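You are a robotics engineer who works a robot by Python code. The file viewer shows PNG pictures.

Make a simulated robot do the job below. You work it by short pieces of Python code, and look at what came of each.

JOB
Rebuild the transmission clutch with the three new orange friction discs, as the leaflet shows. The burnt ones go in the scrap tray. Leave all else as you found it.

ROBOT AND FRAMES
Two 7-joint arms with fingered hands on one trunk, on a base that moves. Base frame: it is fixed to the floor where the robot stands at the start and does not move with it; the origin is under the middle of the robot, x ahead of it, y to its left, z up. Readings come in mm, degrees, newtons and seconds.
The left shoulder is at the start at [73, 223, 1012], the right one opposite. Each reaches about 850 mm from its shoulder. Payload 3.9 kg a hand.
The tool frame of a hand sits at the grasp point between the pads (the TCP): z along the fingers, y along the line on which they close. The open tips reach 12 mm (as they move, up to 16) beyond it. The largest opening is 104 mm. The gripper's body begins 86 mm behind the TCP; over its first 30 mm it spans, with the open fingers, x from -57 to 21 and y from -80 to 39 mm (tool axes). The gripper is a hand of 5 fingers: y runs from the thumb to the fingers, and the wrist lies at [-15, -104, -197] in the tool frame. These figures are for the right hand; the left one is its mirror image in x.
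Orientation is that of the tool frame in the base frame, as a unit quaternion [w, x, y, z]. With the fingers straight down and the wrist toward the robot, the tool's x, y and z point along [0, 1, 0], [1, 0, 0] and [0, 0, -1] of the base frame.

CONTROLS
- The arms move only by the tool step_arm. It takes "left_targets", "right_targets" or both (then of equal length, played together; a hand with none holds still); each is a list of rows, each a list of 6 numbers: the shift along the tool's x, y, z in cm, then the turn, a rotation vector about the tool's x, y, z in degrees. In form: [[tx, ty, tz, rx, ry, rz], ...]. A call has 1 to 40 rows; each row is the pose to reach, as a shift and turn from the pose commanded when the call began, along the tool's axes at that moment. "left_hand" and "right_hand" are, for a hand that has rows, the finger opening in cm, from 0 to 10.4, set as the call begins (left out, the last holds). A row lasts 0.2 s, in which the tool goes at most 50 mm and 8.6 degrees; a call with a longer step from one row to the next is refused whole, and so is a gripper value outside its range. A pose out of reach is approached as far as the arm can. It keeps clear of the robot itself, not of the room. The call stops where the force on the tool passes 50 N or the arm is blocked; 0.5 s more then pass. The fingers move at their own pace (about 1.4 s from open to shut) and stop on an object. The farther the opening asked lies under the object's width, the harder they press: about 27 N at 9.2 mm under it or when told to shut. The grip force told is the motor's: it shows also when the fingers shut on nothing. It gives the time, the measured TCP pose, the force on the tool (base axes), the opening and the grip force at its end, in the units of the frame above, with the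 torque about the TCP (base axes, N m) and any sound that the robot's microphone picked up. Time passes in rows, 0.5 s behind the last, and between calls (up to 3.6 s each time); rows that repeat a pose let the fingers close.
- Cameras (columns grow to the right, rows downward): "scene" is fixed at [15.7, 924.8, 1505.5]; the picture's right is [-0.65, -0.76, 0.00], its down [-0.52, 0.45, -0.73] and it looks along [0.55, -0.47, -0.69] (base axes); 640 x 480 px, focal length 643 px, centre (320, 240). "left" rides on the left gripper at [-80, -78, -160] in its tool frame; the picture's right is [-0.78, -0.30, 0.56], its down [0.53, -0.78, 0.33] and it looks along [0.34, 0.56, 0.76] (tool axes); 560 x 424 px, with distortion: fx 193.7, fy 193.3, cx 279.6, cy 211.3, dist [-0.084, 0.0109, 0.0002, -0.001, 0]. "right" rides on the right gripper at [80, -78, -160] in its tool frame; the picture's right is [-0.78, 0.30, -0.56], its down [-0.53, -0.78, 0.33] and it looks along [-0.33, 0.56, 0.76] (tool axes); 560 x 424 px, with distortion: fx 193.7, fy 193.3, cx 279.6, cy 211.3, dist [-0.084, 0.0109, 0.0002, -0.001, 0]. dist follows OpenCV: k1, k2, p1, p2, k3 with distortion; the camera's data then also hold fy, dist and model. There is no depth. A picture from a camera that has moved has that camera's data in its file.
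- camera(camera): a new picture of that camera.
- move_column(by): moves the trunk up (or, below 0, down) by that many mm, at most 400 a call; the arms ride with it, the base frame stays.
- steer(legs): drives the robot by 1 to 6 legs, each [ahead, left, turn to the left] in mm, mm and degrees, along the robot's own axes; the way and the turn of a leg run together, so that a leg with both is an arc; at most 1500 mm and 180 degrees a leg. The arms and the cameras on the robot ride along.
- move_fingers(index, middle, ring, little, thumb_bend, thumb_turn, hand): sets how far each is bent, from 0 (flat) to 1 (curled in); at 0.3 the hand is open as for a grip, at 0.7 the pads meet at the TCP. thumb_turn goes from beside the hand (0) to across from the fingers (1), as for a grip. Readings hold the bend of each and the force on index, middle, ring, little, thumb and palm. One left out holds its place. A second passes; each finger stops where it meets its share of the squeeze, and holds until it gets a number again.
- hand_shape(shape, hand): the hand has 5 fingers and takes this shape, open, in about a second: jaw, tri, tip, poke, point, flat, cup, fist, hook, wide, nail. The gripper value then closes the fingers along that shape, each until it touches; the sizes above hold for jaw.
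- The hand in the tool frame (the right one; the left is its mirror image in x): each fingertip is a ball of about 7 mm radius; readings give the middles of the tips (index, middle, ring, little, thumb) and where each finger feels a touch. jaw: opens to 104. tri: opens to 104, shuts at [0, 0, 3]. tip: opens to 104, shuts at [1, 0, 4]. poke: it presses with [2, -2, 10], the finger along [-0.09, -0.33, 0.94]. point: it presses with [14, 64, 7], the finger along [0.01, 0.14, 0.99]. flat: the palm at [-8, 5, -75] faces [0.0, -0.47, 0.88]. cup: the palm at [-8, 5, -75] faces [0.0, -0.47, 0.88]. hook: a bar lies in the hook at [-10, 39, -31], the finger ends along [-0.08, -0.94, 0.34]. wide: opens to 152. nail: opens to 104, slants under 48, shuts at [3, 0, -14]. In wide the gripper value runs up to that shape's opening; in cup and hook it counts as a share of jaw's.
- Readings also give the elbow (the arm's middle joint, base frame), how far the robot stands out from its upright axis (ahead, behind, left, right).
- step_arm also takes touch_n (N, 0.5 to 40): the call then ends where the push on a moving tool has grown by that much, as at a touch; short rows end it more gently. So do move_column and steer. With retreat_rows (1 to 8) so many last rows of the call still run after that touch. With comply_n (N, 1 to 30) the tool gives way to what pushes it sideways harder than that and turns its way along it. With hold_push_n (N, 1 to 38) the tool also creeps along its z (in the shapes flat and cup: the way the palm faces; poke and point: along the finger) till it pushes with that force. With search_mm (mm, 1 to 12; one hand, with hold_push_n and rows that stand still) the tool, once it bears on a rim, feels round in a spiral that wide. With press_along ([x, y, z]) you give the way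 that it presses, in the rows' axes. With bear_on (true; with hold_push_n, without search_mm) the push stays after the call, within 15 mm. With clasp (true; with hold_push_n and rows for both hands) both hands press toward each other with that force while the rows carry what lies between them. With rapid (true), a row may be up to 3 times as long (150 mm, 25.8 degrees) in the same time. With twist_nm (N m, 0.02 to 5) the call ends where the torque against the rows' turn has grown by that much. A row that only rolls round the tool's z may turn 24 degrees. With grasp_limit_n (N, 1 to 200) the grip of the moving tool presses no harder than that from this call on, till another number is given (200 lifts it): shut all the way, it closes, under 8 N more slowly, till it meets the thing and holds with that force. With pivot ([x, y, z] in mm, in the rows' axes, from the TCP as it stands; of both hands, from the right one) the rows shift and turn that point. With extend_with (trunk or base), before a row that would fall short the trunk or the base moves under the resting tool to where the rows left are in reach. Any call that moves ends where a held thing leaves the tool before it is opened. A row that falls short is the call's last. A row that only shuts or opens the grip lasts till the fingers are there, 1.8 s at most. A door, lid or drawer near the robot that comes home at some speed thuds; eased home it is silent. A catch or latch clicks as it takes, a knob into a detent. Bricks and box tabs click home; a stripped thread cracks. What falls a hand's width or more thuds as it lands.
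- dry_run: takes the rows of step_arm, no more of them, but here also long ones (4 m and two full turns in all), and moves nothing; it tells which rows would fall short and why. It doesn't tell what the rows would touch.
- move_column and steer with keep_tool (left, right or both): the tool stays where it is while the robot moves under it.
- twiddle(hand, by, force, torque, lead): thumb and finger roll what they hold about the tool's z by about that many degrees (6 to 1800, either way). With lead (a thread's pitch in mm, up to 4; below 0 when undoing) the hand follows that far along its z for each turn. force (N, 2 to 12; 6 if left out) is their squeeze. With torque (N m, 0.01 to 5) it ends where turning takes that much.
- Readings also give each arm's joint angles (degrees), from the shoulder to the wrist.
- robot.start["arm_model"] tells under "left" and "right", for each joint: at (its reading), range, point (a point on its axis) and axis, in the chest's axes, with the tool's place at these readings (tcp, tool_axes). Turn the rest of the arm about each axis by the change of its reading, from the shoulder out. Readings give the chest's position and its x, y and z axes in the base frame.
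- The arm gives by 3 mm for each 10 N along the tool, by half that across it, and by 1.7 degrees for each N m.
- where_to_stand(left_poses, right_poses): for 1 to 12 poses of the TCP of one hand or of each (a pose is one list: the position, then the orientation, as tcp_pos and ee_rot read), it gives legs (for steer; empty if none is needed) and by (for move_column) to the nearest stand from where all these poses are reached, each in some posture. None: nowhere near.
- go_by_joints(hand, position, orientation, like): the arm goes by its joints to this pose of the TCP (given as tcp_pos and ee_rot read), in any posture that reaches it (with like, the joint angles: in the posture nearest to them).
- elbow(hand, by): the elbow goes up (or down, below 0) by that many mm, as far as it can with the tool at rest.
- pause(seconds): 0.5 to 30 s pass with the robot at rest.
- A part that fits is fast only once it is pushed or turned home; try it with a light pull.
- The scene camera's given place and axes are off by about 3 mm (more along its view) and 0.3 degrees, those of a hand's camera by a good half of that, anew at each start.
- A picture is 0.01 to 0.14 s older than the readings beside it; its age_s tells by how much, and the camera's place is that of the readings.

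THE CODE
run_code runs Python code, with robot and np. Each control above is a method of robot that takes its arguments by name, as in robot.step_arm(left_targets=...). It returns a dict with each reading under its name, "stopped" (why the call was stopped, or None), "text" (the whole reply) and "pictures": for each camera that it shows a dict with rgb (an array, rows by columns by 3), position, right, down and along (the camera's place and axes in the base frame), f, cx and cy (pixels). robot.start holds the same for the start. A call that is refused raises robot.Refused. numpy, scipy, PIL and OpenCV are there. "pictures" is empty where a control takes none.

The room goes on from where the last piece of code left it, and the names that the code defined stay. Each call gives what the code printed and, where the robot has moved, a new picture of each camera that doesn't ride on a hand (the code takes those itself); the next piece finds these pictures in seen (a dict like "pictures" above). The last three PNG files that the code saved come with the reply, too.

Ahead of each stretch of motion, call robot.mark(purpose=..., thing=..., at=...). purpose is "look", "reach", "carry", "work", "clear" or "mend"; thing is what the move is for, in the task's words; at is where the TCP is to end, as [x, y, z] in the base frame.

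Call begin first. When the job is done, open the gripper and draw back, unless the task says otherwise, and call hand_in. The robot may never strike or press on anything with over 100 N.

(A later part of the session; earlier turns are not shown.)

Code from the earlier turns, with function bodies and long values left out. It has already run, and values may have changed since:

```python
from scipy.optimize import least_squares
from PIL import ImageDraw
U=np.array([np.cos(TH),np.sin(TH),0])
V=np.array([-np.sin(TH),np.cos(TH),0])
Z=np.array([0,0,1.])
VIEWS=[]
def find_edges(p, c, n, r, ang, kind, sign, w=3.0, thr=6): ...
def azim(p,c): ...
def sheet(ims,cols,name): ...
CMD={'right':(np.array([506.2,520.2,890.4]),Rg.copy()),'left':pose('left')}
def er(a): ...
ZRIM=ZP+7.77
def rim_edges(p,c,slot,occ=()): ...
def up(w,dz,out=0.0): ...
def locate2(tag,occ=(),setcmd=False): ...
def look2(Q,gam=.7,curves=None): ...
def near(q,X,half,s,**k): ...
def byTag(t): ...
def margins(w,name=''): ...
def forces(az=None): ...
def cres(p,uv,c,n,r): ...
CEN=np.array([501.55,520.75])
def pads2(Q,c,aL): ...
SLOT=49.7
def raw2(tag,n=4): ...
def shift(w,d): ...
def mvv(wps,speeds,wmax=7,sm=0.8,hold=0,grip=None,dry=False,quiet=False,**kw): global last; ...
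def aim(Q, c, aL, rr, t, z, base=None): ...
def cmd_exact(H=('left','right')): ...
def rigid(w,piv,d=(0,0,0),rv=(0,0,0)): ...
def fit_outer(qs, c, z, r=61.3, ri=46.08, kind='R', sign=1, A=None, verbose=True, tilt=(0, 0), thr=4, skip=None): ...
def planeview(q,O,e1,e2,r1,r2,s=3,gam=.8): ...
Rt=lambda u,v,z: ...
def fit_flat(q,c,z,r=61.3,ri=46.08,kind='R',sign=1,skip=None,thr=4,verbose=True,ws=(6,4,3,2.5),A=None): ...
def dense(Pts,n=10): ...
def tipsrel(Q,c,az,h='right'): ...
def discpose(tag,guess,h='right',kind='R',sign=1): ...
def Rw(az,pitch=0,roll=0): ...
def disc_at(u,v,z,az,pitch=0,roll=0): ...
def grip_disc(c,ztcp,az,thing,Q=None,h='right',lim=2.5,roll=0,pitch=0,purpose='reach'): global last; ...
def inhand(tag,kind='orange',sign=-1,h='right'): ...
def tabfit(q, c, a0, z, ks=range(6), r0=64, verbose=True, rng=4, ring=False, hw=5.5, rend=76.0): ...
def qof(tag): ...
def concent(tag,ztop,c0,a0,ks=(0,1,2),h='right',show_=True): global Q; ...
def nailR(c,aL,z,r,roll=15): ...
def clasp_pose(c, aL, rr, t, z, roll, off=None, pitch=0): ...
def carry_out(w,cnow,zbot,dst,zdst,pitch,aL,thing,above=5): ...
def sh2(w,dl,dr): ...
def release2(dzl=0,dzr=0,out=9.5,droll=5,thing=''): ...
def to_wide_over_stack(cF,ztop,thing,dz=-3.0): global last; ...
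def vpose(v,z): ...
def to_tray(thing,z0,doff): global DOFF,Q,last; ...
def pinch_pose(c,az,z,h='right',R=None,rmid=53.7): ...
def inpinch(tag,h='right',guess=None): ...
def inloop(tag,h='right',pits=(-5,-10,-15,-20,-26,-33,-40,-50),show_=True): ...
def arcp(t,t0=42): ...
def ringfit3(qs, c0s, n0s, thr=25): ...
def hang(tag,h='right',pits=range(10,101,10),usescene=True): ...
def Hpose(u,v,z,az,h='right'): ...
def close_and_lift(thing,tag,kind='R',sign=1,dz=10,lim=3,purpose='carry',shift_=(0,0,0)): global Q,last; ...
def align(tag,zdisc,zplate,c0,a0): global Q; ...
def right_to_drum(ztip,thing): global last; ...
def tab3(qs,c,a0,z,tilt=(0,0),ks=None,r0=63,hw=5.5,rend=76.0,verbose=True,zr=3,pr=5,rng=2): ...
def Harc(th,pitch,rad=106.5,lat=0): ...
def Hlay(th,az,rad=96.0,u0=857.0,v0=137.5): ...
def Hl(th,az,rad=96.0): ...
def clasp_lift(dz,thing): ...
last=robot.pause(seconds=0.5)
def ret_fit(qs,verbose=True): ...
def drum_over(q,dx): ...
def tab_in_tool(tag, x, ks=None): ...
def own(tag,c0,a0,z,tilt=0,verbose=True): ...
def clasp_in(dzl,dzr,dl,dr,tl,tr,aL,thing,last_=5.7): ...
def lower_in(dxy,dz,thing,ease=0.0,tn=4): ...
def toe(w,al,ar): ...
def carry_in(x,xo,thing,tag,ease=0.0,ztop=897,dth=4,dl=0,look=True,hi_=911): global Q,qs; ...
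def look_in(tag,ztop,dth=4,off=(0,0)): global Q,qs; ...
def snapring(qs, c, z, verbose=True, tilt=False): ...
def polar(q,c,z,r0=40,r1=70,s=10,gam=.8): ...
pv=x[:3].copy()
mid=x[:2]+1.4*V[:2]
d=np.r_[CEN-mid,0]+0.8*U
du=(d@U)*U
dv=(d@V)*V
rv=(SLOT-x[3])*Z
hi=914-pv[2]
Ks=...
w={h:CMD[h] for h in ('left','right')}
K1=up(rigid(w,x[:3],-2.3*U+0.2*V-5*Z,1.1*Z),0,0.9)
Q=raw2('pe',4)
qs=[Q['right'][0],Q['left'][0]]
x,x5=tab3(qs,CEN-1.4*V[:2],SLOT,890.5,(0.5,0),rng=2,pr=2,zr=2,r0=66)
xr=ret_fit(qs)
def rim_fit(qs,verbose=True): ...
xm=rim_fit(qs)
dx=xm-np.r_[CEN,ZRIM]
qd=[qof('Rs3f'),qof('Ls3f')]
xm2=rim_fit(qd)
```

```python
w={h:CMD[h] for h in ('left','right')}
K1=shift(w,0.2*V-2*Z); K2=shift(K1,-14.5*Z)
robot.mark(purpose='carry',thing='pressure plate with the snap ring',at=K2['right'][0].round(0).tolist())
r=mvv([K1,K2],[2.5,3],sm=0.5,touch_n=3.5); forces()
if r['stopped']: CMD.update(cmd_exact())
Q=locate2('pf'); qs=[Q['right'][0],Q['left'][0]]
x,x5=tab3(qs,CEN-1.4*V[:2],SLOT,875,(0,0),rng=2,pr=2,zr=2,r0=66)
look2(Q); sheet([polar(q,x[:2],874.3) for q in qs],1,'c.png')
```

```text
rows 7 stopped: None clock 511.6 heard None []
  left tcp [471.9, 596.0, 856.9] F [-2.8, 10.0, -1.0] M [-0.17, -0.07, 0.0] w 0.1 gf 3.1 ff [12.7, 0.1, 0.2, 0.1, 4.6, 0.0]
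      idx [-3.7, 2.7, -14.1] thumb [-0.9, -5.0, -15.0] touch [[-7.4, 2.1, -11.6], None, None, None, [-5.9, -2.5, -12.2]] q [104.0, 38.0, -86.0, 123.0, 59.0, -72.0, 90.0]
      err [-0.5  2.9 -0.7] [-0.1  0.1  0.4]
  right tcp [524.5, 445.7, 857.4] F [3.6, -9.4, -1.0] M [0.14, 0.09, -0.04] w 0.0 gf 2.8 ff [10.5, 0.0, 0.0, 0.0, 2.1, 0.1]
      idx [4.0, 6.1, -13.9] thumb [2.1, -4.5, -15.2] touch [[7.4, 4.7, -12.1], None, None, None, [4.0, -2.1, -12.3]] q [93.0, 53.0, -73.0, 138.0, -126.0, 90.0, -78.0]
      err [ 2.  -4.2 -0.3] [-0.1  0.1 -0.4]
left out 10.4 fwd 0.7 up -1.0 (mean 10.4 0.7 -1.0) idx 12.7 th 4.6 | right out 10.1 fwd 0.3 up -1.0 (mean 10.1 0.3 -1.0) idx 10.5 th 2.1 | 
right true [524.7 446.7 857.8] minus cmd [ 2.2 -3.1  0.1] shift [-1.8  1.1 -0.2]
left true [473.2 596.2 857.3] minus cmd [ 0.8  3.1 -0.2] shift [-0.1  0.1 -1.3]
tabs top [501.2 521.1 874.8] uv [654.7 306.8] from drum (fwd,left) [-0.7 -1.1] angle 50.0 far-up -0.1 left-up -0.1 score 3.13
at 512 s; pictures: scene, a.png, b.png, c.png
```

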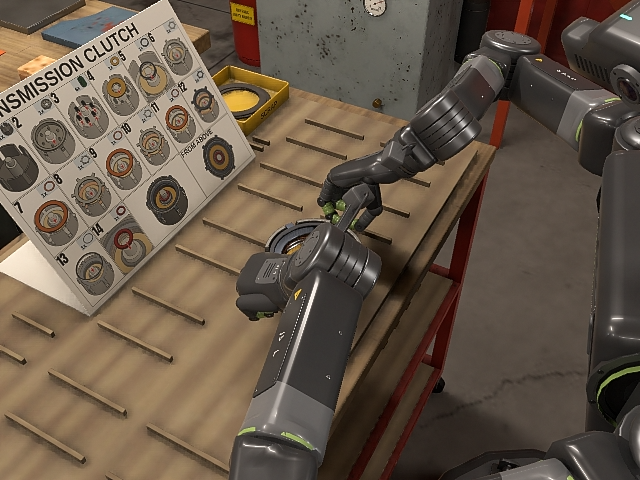

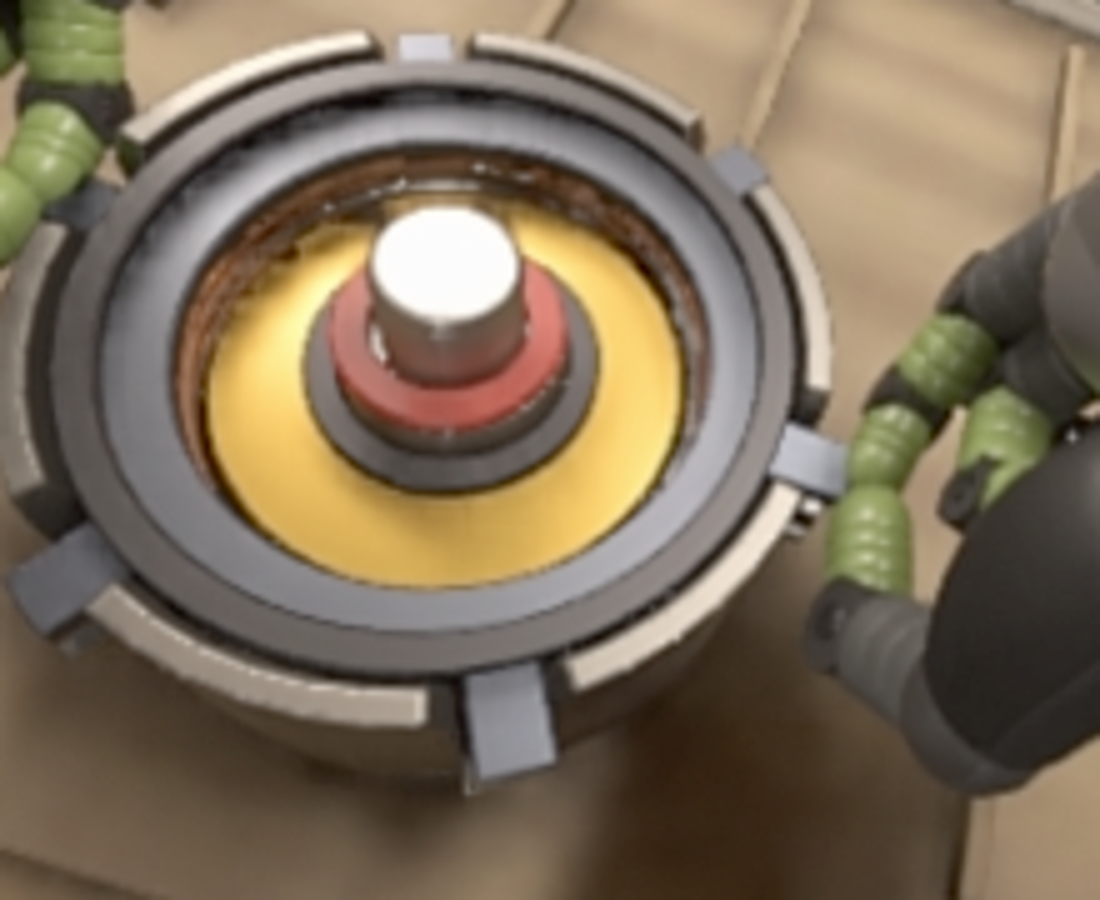

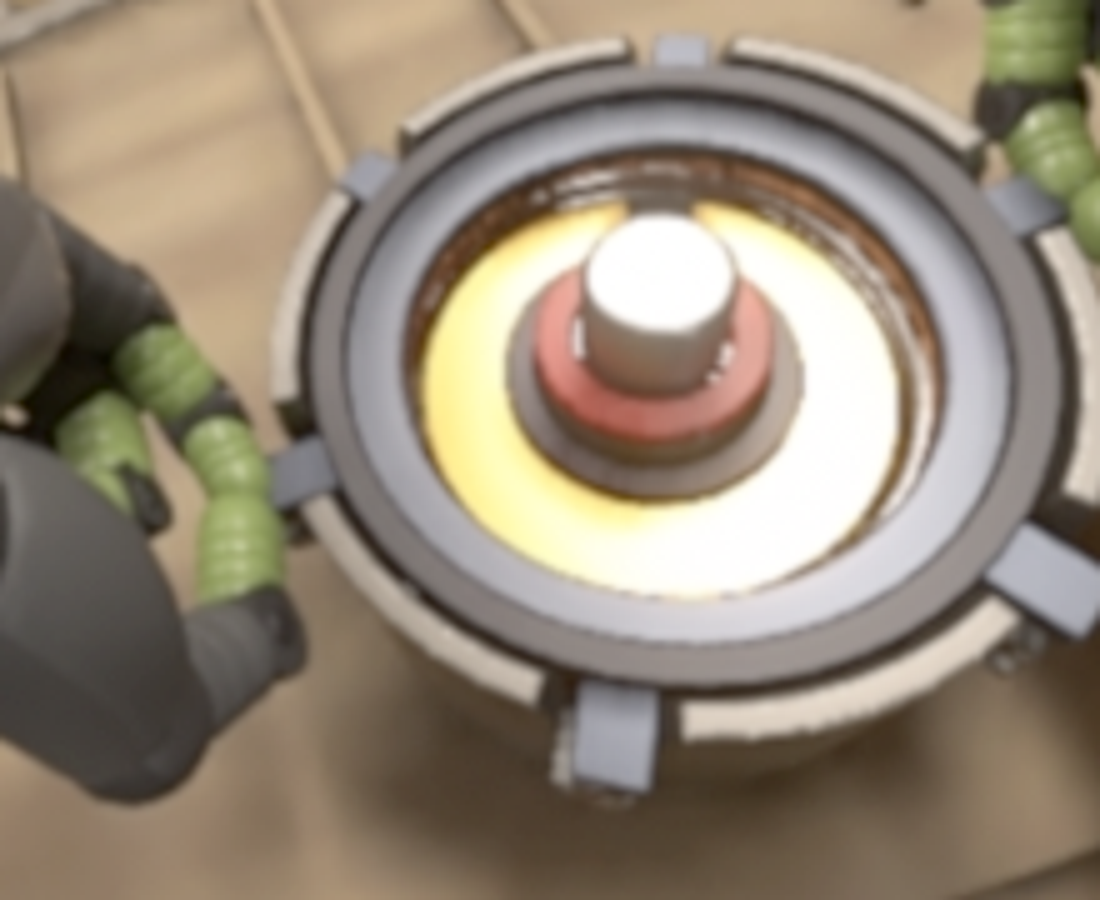

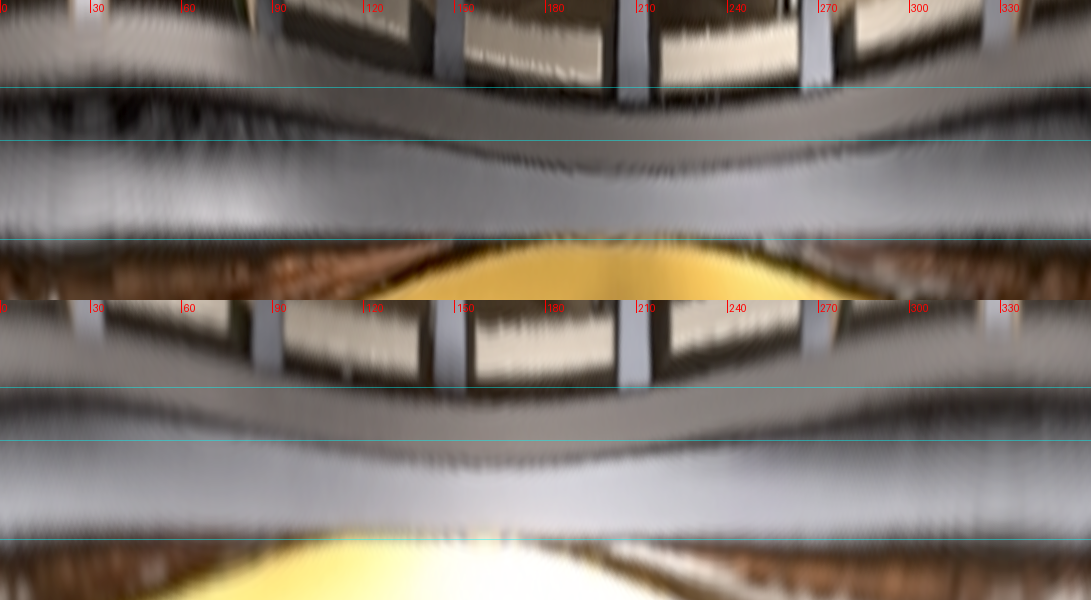

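```python
print([l for l in last['text'].split('\n') if 'hear' in l or 'sound' in l or 'click' in l])
print([(i,v['tag'],v['cam'],v['read'].get('clock')) for i,v in enumerate(VIEWS[:70])])
```

```text
[]
[(0, 'S0', 'scene', 0.0), (1, 'R0', 'right', 0.0), (2, 'L0', 'left', 0.0), (3, 'S1', 'scene', 2.6), (4, 'R1', 'right', 2.6), (5, 'L1', 'left', 2.6), (6, 'S2', 'scene', 5.2), (7, 'R2', 'right', 5.2), (8, 'L2', 'left', 5.2), (9, 'S3', 'scene', 7.4), (10, 'R3', 'right', 7.4), (11, 'S3b', 'scene', 7.9), (12, 'R3b', 'right', 7.9), (13, 'S4', 'scene', 11.1), (14, 'R4', 'right', 11.1), (15, 'S5', 'scene', 13.8), (16, 'R5', 'right', 13.8), (17, 'S6', 'scene', 15.6), (18, 'R6', 'right', 15.6), (19, 'S7', 'scene', 16.1), (20, 'R7', 'right', 16.1), (21, 'S8', 'scene', 18.6), (22, 'R8', 'right', 18.6), (23, 'S9', 'scene', 20.9), (24, 'R9', 'right', 20.9), (25, 'S10', 'scene', 27.4), (26, 'R10', 'right', 27.4), (27, 'S11', 'scene', 31.1), (28, 'R11', 'right', 31.1), (29, 'S12', 'scene', 33.2), (30, 'R12', 'right', 33.2), (31, 'S13', 'scene', 34.8), (32, 'R13', 'right', 34.8), (33, 'S14', 'scene', 35.9), (34, 'R14', 'right', 35.9), (35, 'S15', 'scene', 37.0), (36, 'R15', 'right', 37.0), (37, 'S16', 'scene', 38.9), (38, 'R16', 'right', 38.9), (39, 'S17', 'scene', 40.6), (40, 'R17', 'right', 40.6), (41, 'S18', 'scene', 42.3), (42, 'R18', 'right', 42.3), (43, 'S19', 'scene', 46.5), (44, 'R19', 'right', 46.5), (45, 'S20', 'scene', 50.8), (46, 'R20', 'right', 50.8), (47, 'S21', 'scene', 54.0), (48, 'R21', 'right', 54.0), (49, 'S22', 'scene', 56.5), (50, 'R22', 'right', 56.5), (51, 'S23', 'scene', 57.8), (52, 'R23', 'right', 57.8), (53, 'S24', 'scene', 61.0), (54, 'R24', 'right', 61.0), (55, 'S25', 'scene', 65.1), (56, 'R25', 'right', 65.1), (57, 'R26', 'right', 66.8), (58, 'S27', 'scene',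 68.4), (59, 'R27', 'right', 68.4), (60, 'S28', 'scene', 70.7), (61, 'R28', 'right', 70.7), (62, 'R29', 'right', 72.9), (63, 'S30', 'scene', 75.3), (64, 'R30', 'right', 75.3), (65, 'S31', 'scene', 78.8), (66, 'R31', 'right', 78.8), (67, 'L32', 'left', 85.3), (68, 'L33', 'left', 91.6), (69, 'R33', 'right', 91.6)]
at 512 s; pictures: none, as the robot has not moved
```

```python
ims=[]
for t in ('R2','R3','R3b','R4','R5','R6','R7','R8','R9','R10','R11','R12'):
    q=qof(t); im=near(q,np.r_[CEN,878],85,2,gamma=.8); ImageDraw.Draw(im).text((4,4),t+' '+str(byTag(t)['read'].get('clock')),fill=(255,0,0)); ims.append(im)
    rd=byTag(t)['read']; print(t,rd.get('right_tcp_pos'),rd.get('right_contact_force'),rd.get('right_grip_width'),rd.get('heard'))
sheet(ims,4,'a.png')
print([(v['tag'],v['read'].get('heard')) for v in VIEWS if v['read'].get('heard')])
```

```text
R2 [522.4, 602.1, 995.2] [-0.3, -0.2, 0.0] 103.6 None
R3 [524.2, 600.7, 997.4] [0.2, 1.2, -0.1] 142.5 None
R3b [523.1, 598.8, 996.7] [1.2, 0.3, 0.2] 150.2 None
R4 [505.7, 520.3, 889.4] [0.5, 0.6, 0.5] 131.9 None
R5 [503.9, 520.2, 876.0] [-1.2, -0.3, -0.4] 137.1 None
R6 [501.1, 522.5, 881.4] [-0.1, 0.8, 6.2] 108.4 None
R7 [501.0, 522.4, 881.3] [0.0, 0.4, 6.3] 108.6 None
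R8 [501.9, 522.9, 877.3] [-0.1, 1.4, 2.0] 126.5 None
R9 [501.3, 520.4, 884.0] [0.0, 1.0, 3.7] 105.5 None
R10 [463.5, 477.6, 906.7] [1.0, 0.1, 0.9] 17.3 None
R11 [468.0, 474.7, 868.2] [0.2, -1.6, 1.2] 13.9 None
R12 [464.4, 477.0, 866.5] [-0.5, -0.7, 4.4] 9.2 None
[('S15', 'pop'), ('R15', 'pop')]
at 512 s; pictures: a.png
```

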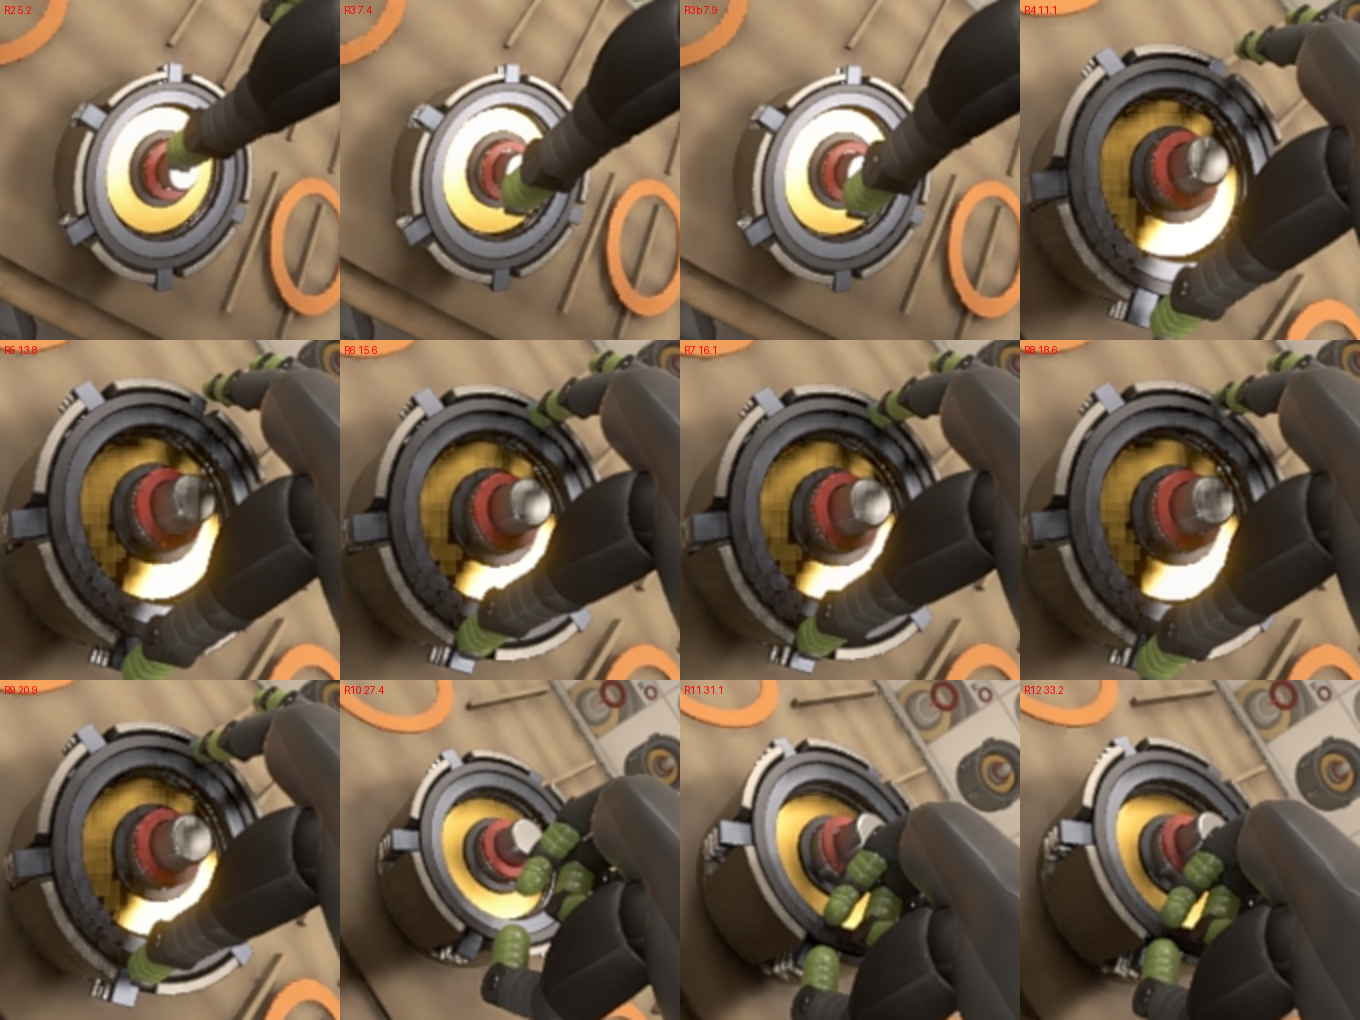

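```python
def drumfix(tag,slot=None,c=None):
    p=byTag(tag); q=qof(tag); c=CEN if c is None else c; slot=SLOT if slot is None else slot
    for it in range(3):
        o,i=rim_edges(q,np.array(c),slot)
        s=least_squares(lambda x:np.r_[cres(q,o,np.r_[c,ZRIM]+x,[0,0,1],68.55),cres(q,i,np.r_[c,ZRIM]+x,[0,0,1],64.16),0.35*x[2:]],np.zeros(3),loss='cauchy',f_scale=.4)
        q=dict(q); q['position']=q['position']-s.x
    return q
def pol2(q,z,label):
    im=polar(q,CEN,z,r0=50,r1=72,s=8,gam=.6); d=ImageDraw.Draw(im); d.text((400,160),label+' az %.0f'%((azim(q,CEN)-21)%360),fill=(255,255,0)); return im
ims=[]
for t in ('R10','R11','R16','R18','Rpf','Lpf'):
    q=drumfix(t,slot=SLOT if t in('Rpf','Lpf') else 52.3); ims.append(pol2(q,877,t)); print(t,((q['position']-np.r_[CEN,877])@np.c_[U,V,Z]).round(0))
sheet(ims,1,'a.png')
```

```text
R10 [-162.   -1.  191.]
R11 [-161.   -4.  153.]
R16 [-161.   -2.  174.]
R18 [-159.   -3.  168.]
Rpf [-83. -45. 158.]
Lpf [-77.  49. 159.]
at 512 s; pictures: a.png
```

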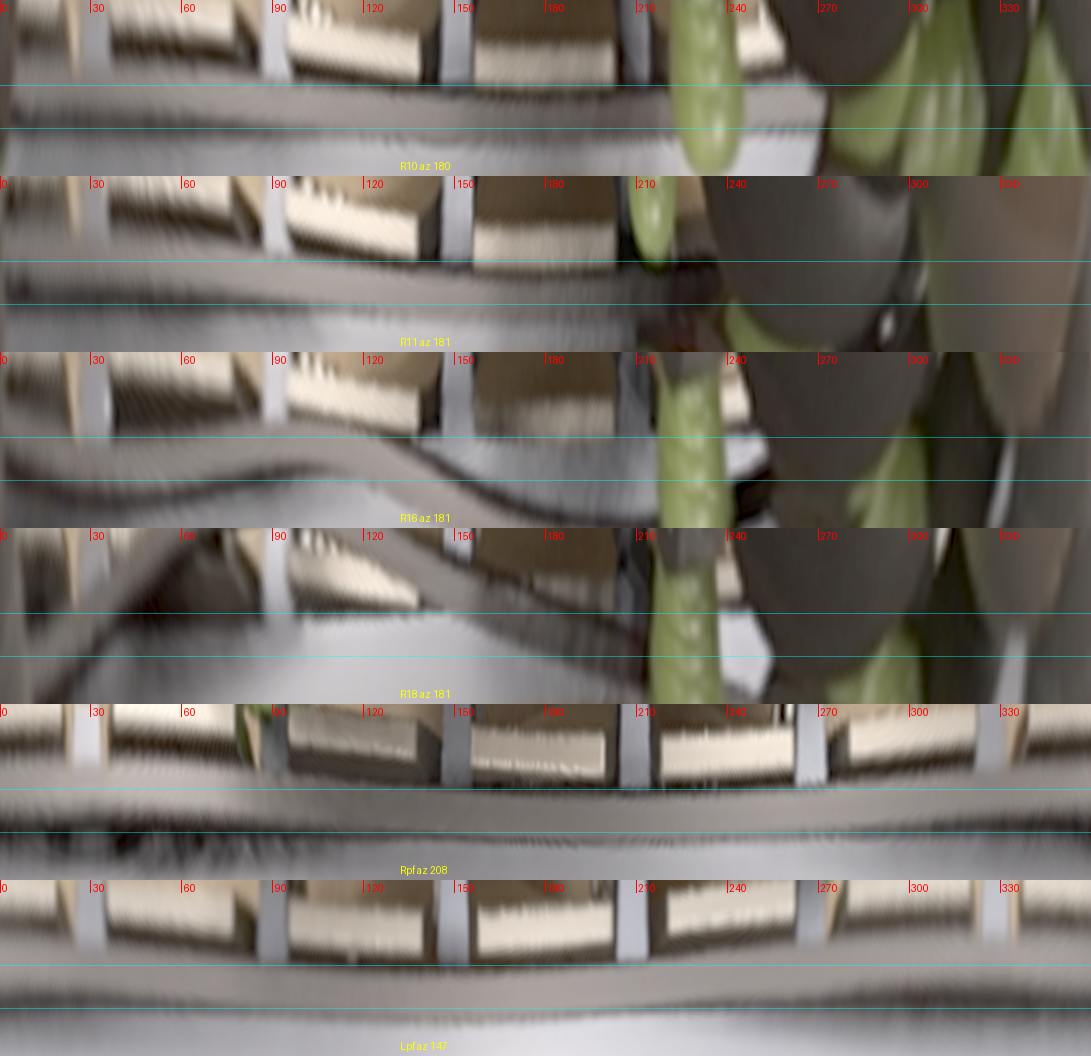

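```python
print([(t,byTag(t)['read']['right_contact_force'],byTag(t)['read'].get('right_mean force'),byTag(t)['read']['right_tcp_pos']) for t in ('R12','R13','R14','R15')])
r=release2(-0.8,-0.8,out=10.5,droll=0,thing='pressure plate')
OFFD={'left':np.array([-0.3,1.2,0.8]),'right':np.array([0.3,0.3,0.3])}
C1=clasp_pose(CEN,109.7,86,4,895,21,OFFD); C2=clasp_pose(CEN,109.7,64,5,898,23,OFFD); C3=clasp_pose(CEN,109.7,56.5,5,893,23,OFFD)
margins(C3); margins(shift(C3,-8*Z))
ps=mvv([C1,C2,C3],[9,9,5],wmax=3,sm=0.8,dry=True)
for h in C3: print(h,'camera',(C3[h][0]+C3[h][1]@[80 if h=='right' else -80,-78,-160]-np.r_[CEN,0])@np.c_[er(19.7),er(109.7),Z])
```

```text
[('R12', [-0.5, -0.7, 4.4], [-0.23, -0.59, 2.32], [464.4, 477.0, 866.5]), ('R13', [1.4, 1.4, 2.4], [1.16, 2.21, 3.12], [464.7, 477.5, 866.9]), ('R14', [2.9, 1.1, -4.5], [2.34, 1.69, -3.96], [466.9, 477.4, 867.7]), ('R15', [1.9, 1.2, -1.7], [1.1, 0.89, -0.58], [465.3, 476.1, 873.7])]
rows 5 stopped: None clock 513.9 heard None []
  left tcp [471.4, 603.8, 857.1] F [0.5, -0.1, 0.7] M [0.01, -0.01, 0.0] w 0.1 gf 2.9 ff [0.1, 0.0, 0.0, 0.0, 0.0, 0.0]
      idx [-3.7, 2.7, -14.1] thumb [-1.8, -4.9, -15.1] touch None q [103.0, 40.0, -86.0, 123.0, 59.0, -71.0, 88.0]
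      err [2.5 0.8 0.3] [ 0.1 -0.1 -0. ]
  right tcp [526.3, 439.9, 857.2] F [0.0, -0.6, -0.3] M [0.0, 0.01, 0.0] w 0.0 gf 2.4 ff [0.0, 0.1, 0.0, 0.0, 0.1, 0.0]
      idx [4.5, 5.0, -13.4] thumb [1.5, -6.7, -15.5] touch None q [92.0, 54.0, -73.0, 138.0, -126.0, 89.0, -79.0]
      err [ 0.4 -0.   0.3] [-0.  -0.1 -0.1]
left out -0.3 fwd 0.4 up 0.7 (mean -0.3 0.4 0.7) idx 0.1 th 0.0 | right out 0.6 fwd -0.2 up -0.3 (mean 0.6 -0.2 -0.3) idx 0.0 th 0.1 | 
 l q[103, 37, -83, 121, 62, -67, 86] err 0.0 margin 23(j4) | r q[93, 51, -70, 135, -124, 85, -81] err 0.0 margin 9(j4)
 l q[102, 37, -83, 121, 61, -66, 87] err 0.0 margin 23(j4) | r q[92, 51, -71, 135, -125, 84, -81] err 0.0 margin 9(j4)
9 rows every row is in reach
left fingertips at the last pose, as now bent (base frame): [[487.0, 576.0, 892.0], [472.0, 598.0, 923.0], [464.0, 615.0, 924.0], [458.0, 627.0, 925.0], [479.0, 575.0, 892.0]]
right fingertips at the last pose, as now bent (base frame): [[527.0, 471.0, 893.0], [527.0, 443.0, 924.0], [532.0, 425.0, 925.0], [535.0, 413.0, 925.0], [517.0, 465.0, 893.0]]
left camera [ -76.22   42.3  1056.42]
right camera [ -76.38  -43.81 1056.88]
at 514 s; pictures: scene
```

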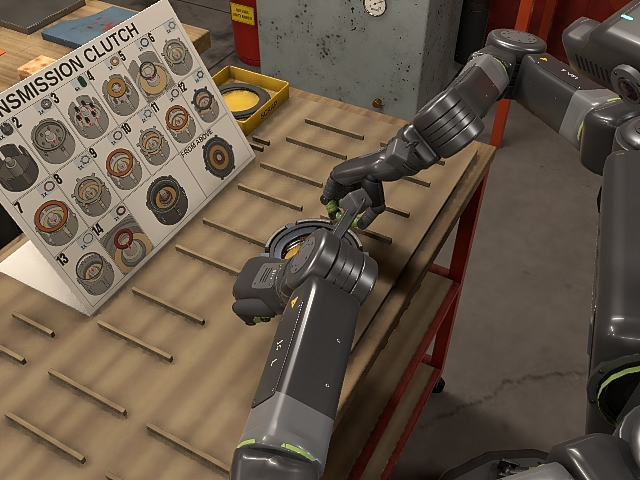

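```python
robot.mark(purpose='reach',thing='snap ring',at=C3['right'][0].round(0).tolist())
r=mvv([C1,C2,C3],[9,9,5],wmax=3,sm=0.8)
Q=locate2('ra'); pads2(Q,CEN,109.7)
look2(Q)
def ring_h(qs,z0=879.5,skip=((75,135),(255,315))):
    # height of the snap ring's top from its far outer edge and near inner edge, taken as concentric with the drum
    out=[]
    for q in qs:
        A=np.arange(0,360,2.); ok=np.abs((A-SLOT+30)%60-30)>9
        for a0,a1 in skip: ok&=~((A>a0)&(A<a1))
        az=azim(q,CEN); rel=np.abs((A-az+180)%360-180); z=z0
        for w in (2,1.5):
            e1=find_edges(q,np.r_[CEN,z],Z,61.3,A[ok&(rel>110)],'lum',-1,w,3); e2=find_edges(q,np.r_[CEN,z],Z,55.3,A[ok&(rel<60)],'lum',-1,w,3)
            s=least_squares(lambda x:np.r_[cres(q,e1,np.r_[CEN,x[0]],Z,61.3),cres(q,e2,np.r_[CEN,x[0]],Z,55.3)],[z],loss='cauchy',f_scale=.4); z=s.x[0]
        out.append((round(z,2),len(e1),len(e2)))
    return out
print('now',ring_h([Q['right'][0],Q['left'][0]]),'pf',ring_h([drumfix('Rpf'),drumfix('Lpf')]),'original',ring_h([drumfix(t,52.3) for t in ('R10','R11')],skip=((215,360),)))
```

```text
rows 9 stopped: None clock 516.4 heard None []
  left tcp [484.5, 573.4, 878.4] F [0.9, 0.1, -0.1] M [0.01, -0.02, 0.0] w 0.1 gf 3.0 ff [0.0, 0.0, 0.0, 0.0, 0.0, 0.0]
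      idx [-3.7, 2.7, -14.1] thumb [-1.8, -4.9, -15.1] touch None q [104.0, 36.0, -84.0, 121.0, 62.0, -67.0, 87.0]
      err [-0.6  0.2  0.5] [ 0.3  0.1 -0.1]
  right tcp [521.6, 472.1, 878.3] F [0.6, -0.1, -0.6] M [0.0, 0.02, 0.0] w 0.0 gf 3.5 ff [0.1, 0.0, 0.0, 0.0, 0.1, 0.1]
      idx [4.5, 5.0, -13.4] thumb [1.5, -6.7, -15.5] touch None q [93.0, 52.0, -70.0, 135.0, -124.0, 84.0, -81.0]
      err [ 0.1  1.  -0. ] [-0.2  0.  -0.1]
right true [520.5 471.4 879.1] minus cmd [-1.   0.3  0.7] shift [-1.5  2.1  0.5]
left true [485.8 573.1 877.1] minus cmd [ 0.7 -0.1 -0.8] shift [-0.7  0.6 -0.6]
left idx,thumb (r,t,z) cam [[55.2, 5.1, 891.5], [57.3, -2.5, 891.7]]  enc [[55.9, 3.9, 892.8], [58.0, -3.6, 893.0]]
right idx,thumb (r,t,z) cam [[55.3, 5.7, 893.2], [58.9, -6.0, 893.9]]  enc [[55.1, 7.1, 892.4], [58.7, -4.6, 893.2]]
now [(np.float64(880.94), 30, 29), (np.float64(881.28), 35, 34)] pf [(np.float64(881.02), 30, 29), (np.float64(881.42), 34, 34)] original [(np.float64(880.05), 31, 28), (np.float64(880.0), 36, 27)]
at 516 s; pictures: scene, a.png, b.png
```

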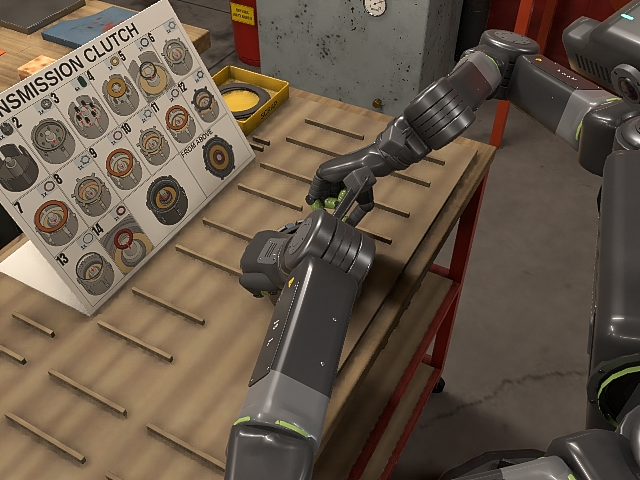

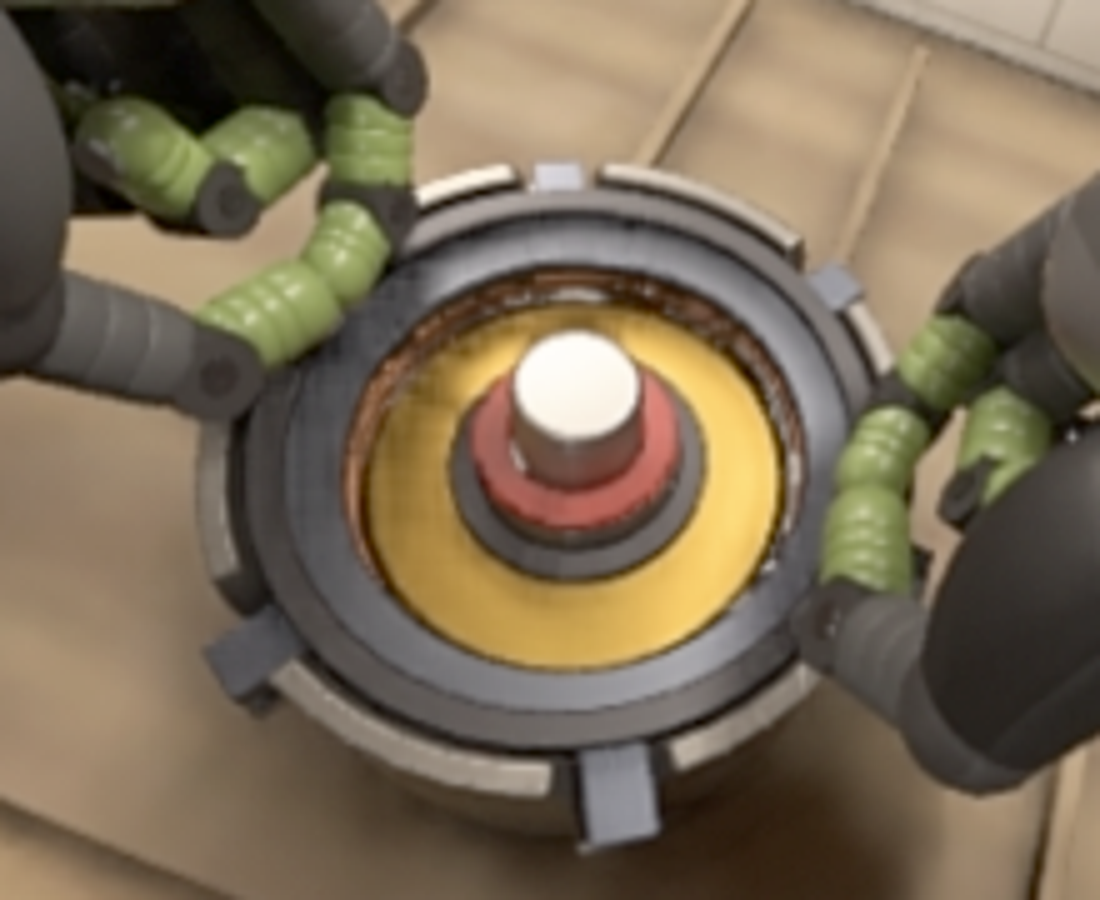

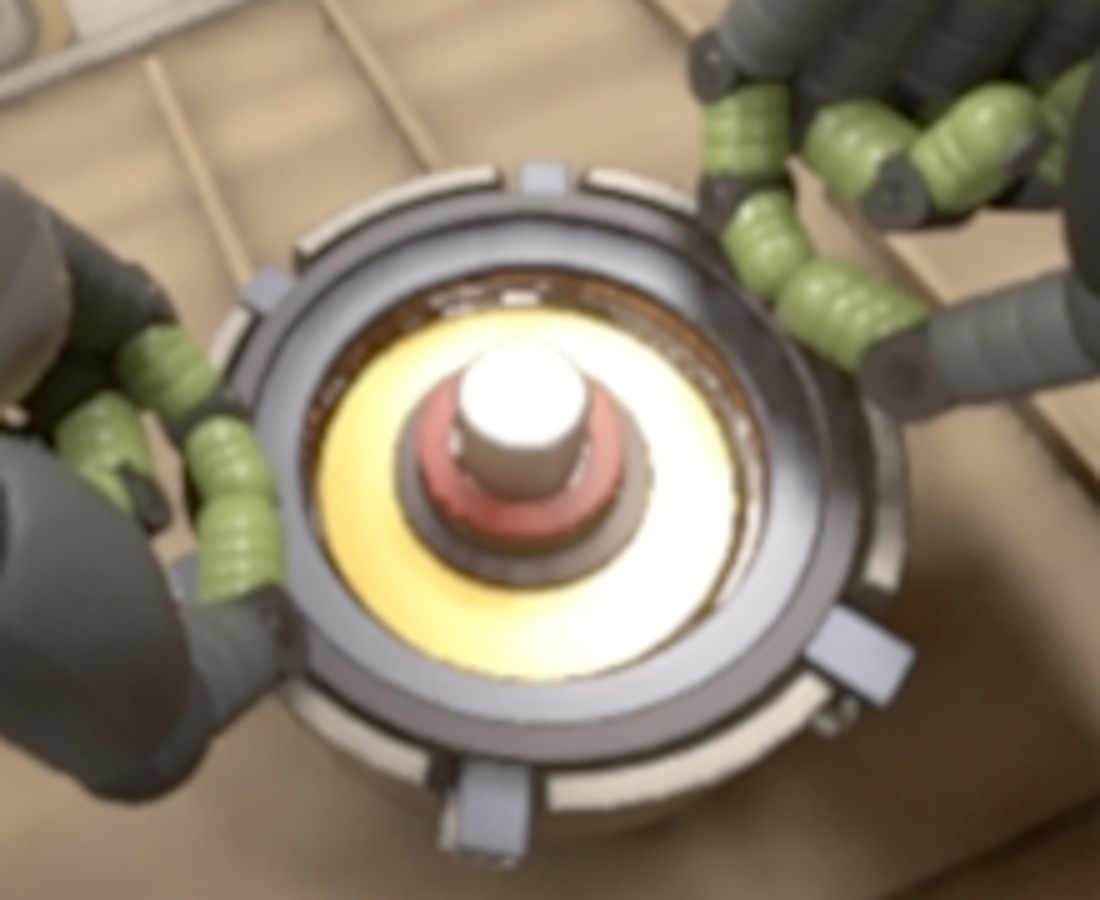

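```python
w={h:CMD[h] for h in ('left','right')}
D1=sh2(up(w,-2.5,0.4),0.6*Z,0*Z); D2=shift(D1,-11*Z)
robot.mark(purpose='work',thing='snap ring',at=(D1['right'][0]-5*Z).round(0).tolist())
r=mvv([D1,D2],[2.5,1.3],sm=0.3,touch_n=10); forces()
if r['stopped']: CMD.update(cmd_exact())
print(r['text'][:600])
Q=locate2('rb'); pads2(Q,CEN,109.7); print(ring_h([Q['right'][0],Q['left'][0]]))
look2(Q)
```

```text
rows 11 stopped: stopped in row 10 (right hand): the force on the tool changed by as much as was asked; the commanded pose now lies on the row's line, as far along as the tool got clock 519.0 heard snap []
  left tcp [485.4, 573.8, 872.9] F [0.2, -0.7, 1.6] M [0.01, 0.0, 0.02] w 0.1 gf 2.8 ff [0.1, 0.1, 0.0, 0.1, 0.0, 0.1]
      idx [-4.5, 3.2, -13.5] thumb [-1.8, -4.9, -15.1] touch None q [103.0, 37.0, -84.0, 120.0, 61.0, -66.0, 86.0]
      err [ 0.4  0.2 -0.8] [-0.1  0.1 -0.1]
  right tcp [523.0, 470.4, 873.3] F [-0.3, 0.5, 2.5] M [-0.03, -0.05, 0.0] w 0.0 gf 2.7 ff [1.8, 0.0, 0.0, 0.1, 0.0, 0.0]
      idx [3.3, 4.3, -14.0] thumb [1.5, -6.7, -15.5] touch [[-0.9, 21.3, -11.5], None, None, None, None] q [92.0, 52.0, -71.0, 135.0, -126.0, 83.0, -81.0]
      err [ 1.4 -0.3 -0.2] [ 0.2 -0.4 -0. ]
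left out -0.7 fwd -0.0 up 1.6 (mean -0.7 -0.0 1.6) idx 0.1 th 0.0 | right out -0.6 fwd -0.1 up 2.5 (mean -0.6 -0.1 2.5) idx 1.8 th 0.0 | 
clock: 519.0
left_tcp_pos: [485.4, 573.8, 872.9]
left_ee_rot: [0.163, 0.565, 0.801, -0.116]
left_contact_force: [0.2, -0.7, 1.6]
left_moment: [0.01, 0.0, 0.02]
left_grip_width: 0.1
left_finger_force: 2.8
left_shape: nail
left_bend: [0.77, 0.97, 0.99, 1.0, 0.52, 1.0]
left_finger forces: [0.1, 0.1, 0.0, 0.1, 0.0, 0.1]
left_fingertips: [[-4.5, 3.2, -13.5], [8.5, -3.3, -52.7], [24.7, -6.1, -62.0], [35.7, -6.9, -66.9], [-1.8, -4.9, -15.1]]
left_joint angles: [102.6, 36.7, -83.7, 120.3, 61.4, -66.4, 86.4]
left_elbow: [156.5, 853.2, 1019.9]
right_tcp_pos: [523.0, 470.4, 873.3]
right_ee_rot: [-0.161, 
right true [522.3 471.5 873.6] minus cmd [0.6 1.  1.3] shift [-0.4  2.2 -0. ]
left true [486.8 574.  873.1] minus cmd [1.8 0.5 1.1] shift [ 0.   0.1 -1.4]
left idx,thumb (r,t,z) cam [[54.8, 6.8, 887.3], [57.9, -1.3, 887.7]]  enc [[55.1, 5.5, 887.1], [58.2, -2.6, 887.5]]
right idx,thumb (r,t,z) cam [[57.3, 6.6, 887.8], [59.5, -4.4, 888.4]]  enc [[58.6, 7.0, 887.5], [60.8, -4.0, 888.1]]
[(np.float64(879.84), 30, 29), (np.float64(880.42), 33, 34)]
at 519 s; pictures: scene, a.png, b.png
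```

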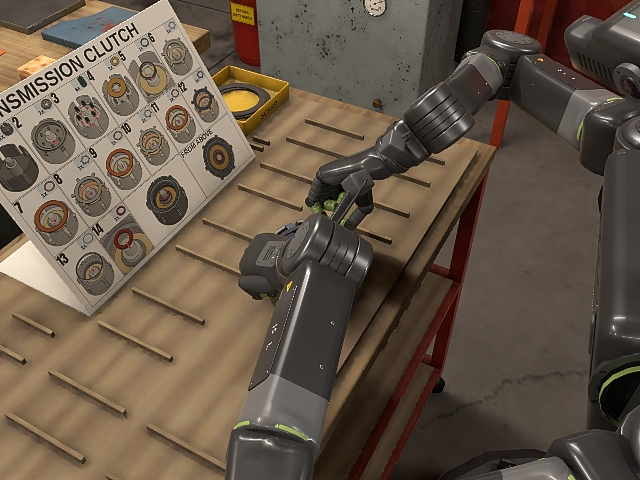

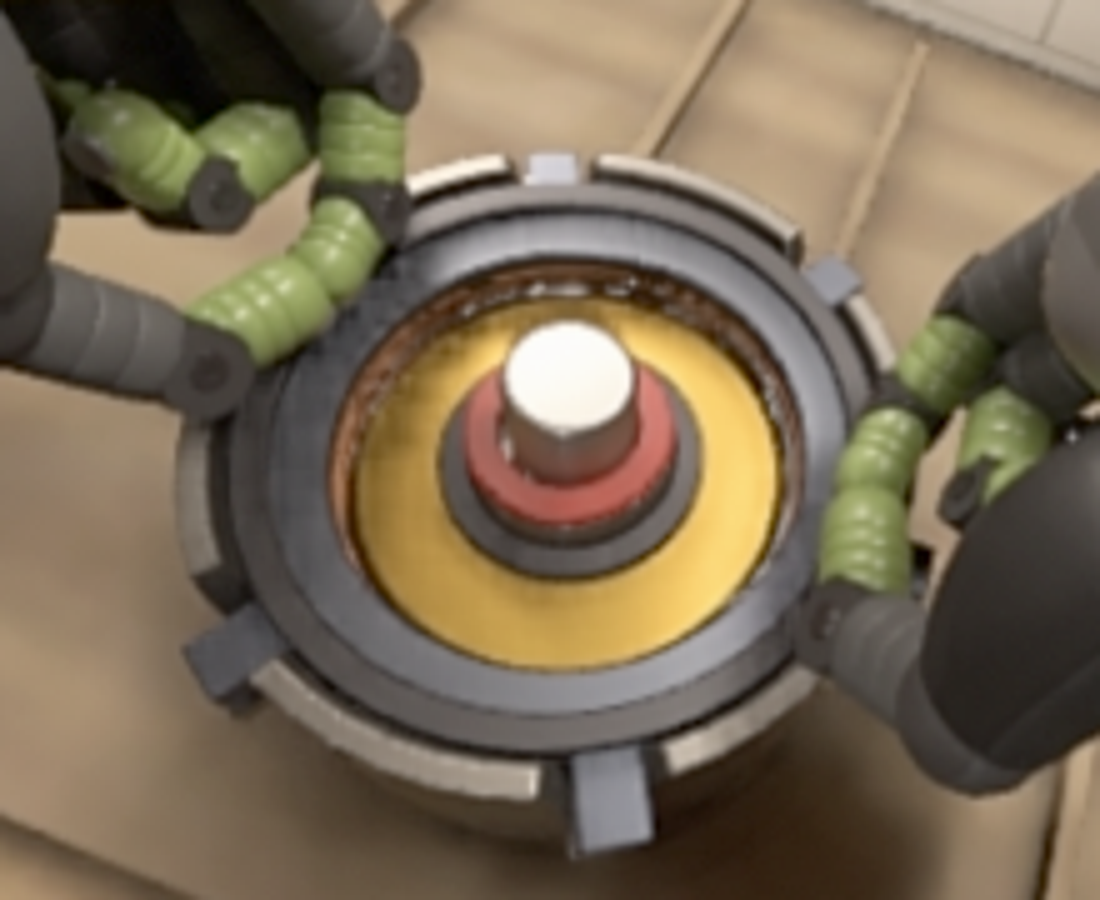

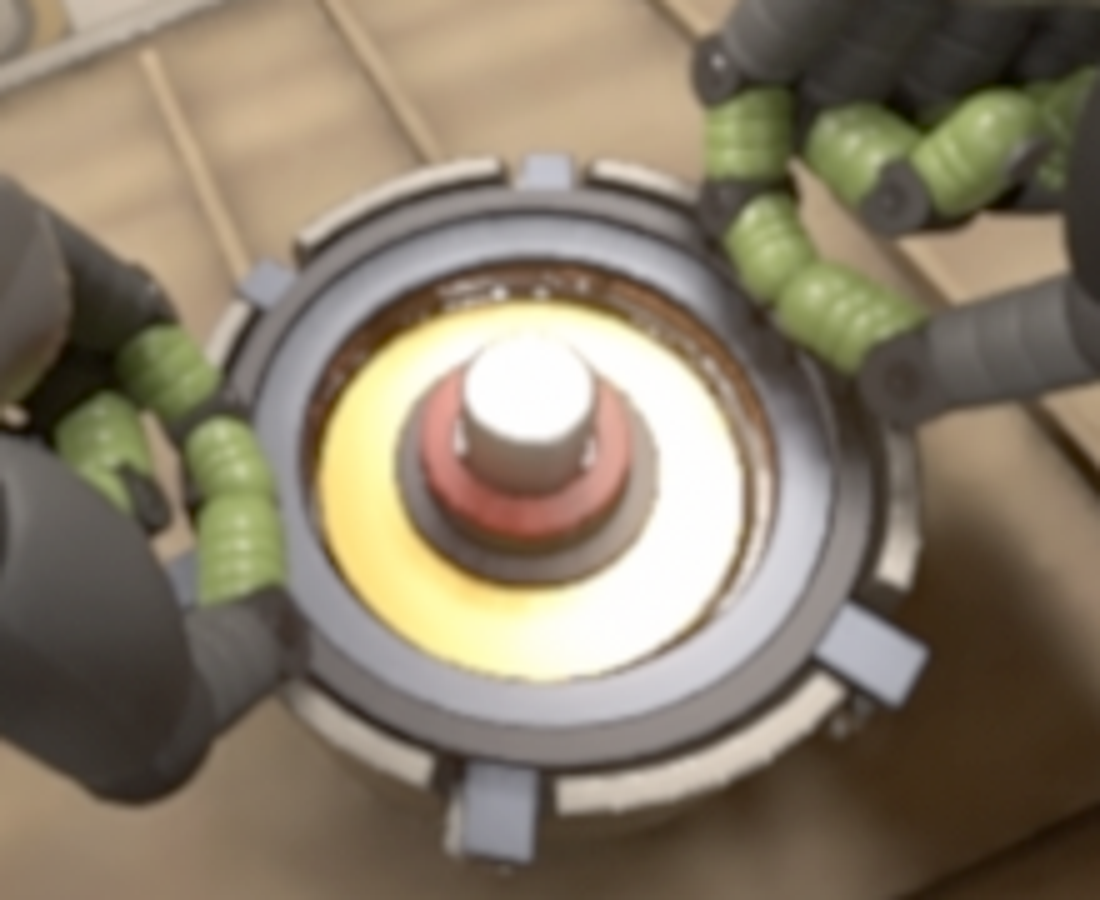

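```python
w={h:CMD[h] for h in ('left','right')}
E0=shift(w,7*Z); E1=up(K2,24,7); E2=up(K2,8,11.5); E3=up(K2,0,9); E4=up(K2,0,1.3)
robot.mark(purpose='reach',thing='pressure plate under the snap ring',at=E4['right'][0].round(0).tolist())
r=mvv([E0,E1,E2,E3,E4],[5,9,7,4,2.5],wmax=3,sm=0.6); forces(); pads2(None,CEN,109.7)
Q=locate2('rc'); qs=[Q['right'][0],Q['left'][0]]
x,x5=tab3(qs,CEN-1.1*V[:2],50,874.8,(0,0),rng=1.5,pr=1,zr=1.5,r0=66); print(ring_h(qs)); own('rc',x[:2],x[3],874.5)
look2(Q)
```

```text
rows 14 stopped: None clock 522.0 heard None []
  left tcp [470.6, 597.8, 857.1] F [-3.1, 7.7, 0.8] M [-0.1, -0.03, 0.02] w 0.1 gf 2.9 ff [13.9, 0.1, 0.0, 0.0, 0.1, 0.1]
      idx [-3.9, 3.3, -13.5] thumb [-1.8, -4.9, -15.1] touch [[-7.2, -0.8, -10.0], None, None, None, None] q [102.0, 38.0, -85.0, 123.0, 58.0, -72.0, 89.0]
      err [-1.4  3.5 -0.5] [ 0.  -0.   0.2]
  right tcp [524.7, 446.4, 859.0] F [3.2, -8.3, 0.3] M [0.1, 0.05, -0.07] w 0.0 gf 3.2 ff [10.9, 0.1, 0.1, 0.0, 0.0, 0.0]
      idx [3.8, 5.6, -13.9] thumb [2.5, -4.7, -15.2] touch [[7.4, 3.2, -13.0], None, None, None, None] q [92.0, 53.0, -73.0, 138.0, -126.0, 89.0, -79.0]
      err [ 1.8 -2.2  1.3] [0.1 0.1 0. ]
left out 8.3 fwd -0.4 up 0.8 (mean 8.3 -0.4 0.8) idx 13.9 th 0.1 | right out 8.9 fwd 0.3 up 0.3 (mean 8.9 0.3 0.3) idx 10.9 th 0.0 | 
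left idx,thumb (r,t,z) cam [[82.2, -0.4, 871.1], [84.1, -8.7, 872.0]]  enc [[82.2, -0.4, 871.1], [84.1, -8.7, 872.0]]
right idx,thumb (r,t,z) cam [[80.4, 1.8, 873.4], [81.3, -8.5, 874.2]]  enc [[80.4, 1.8, 873.4], [81.3, -8.5, 874.2]]
right true [523.7 446.6 858.1] minus cmd [ 0.8 -2.   0.3] shift [-2.3  2.1  0.2]
left true [471.6 597.8 858.2] minus cmd [-0.4  3.5  0.6] shift [-1.4  0.  -0.7]
tabs top [501.6 521.9 874.4] uv [655.3 307.4] from drum (fwd,left) [-0.  -0.5] angle 50.4 far-up -0.1 left-up 0.2 score 3.16
[(np.float64(879.87), 30, 29), (np.float64(880.41), 34, 34)]
rc left tab in tool [-10.5   1.1 -14.2] TCP rel (r,t,z) [  5.6  -1.4 -16.7] tips [[6.2, 1.8, -2.7], [8.2, -6.5, -1.8]] enc z 857.1 cam z 857.8
rc right tab in tool [  7.8   5.4 -14.5] TCP rel (r,t,z) [  2.4  -5.6 -16.2] tips [[3.6, -0.1, -1.8], [4.3, -10.5, -1.0]] enc z 859.0 cam z 858.3
at 522 s; pictures: scene, a.png, b.png
```

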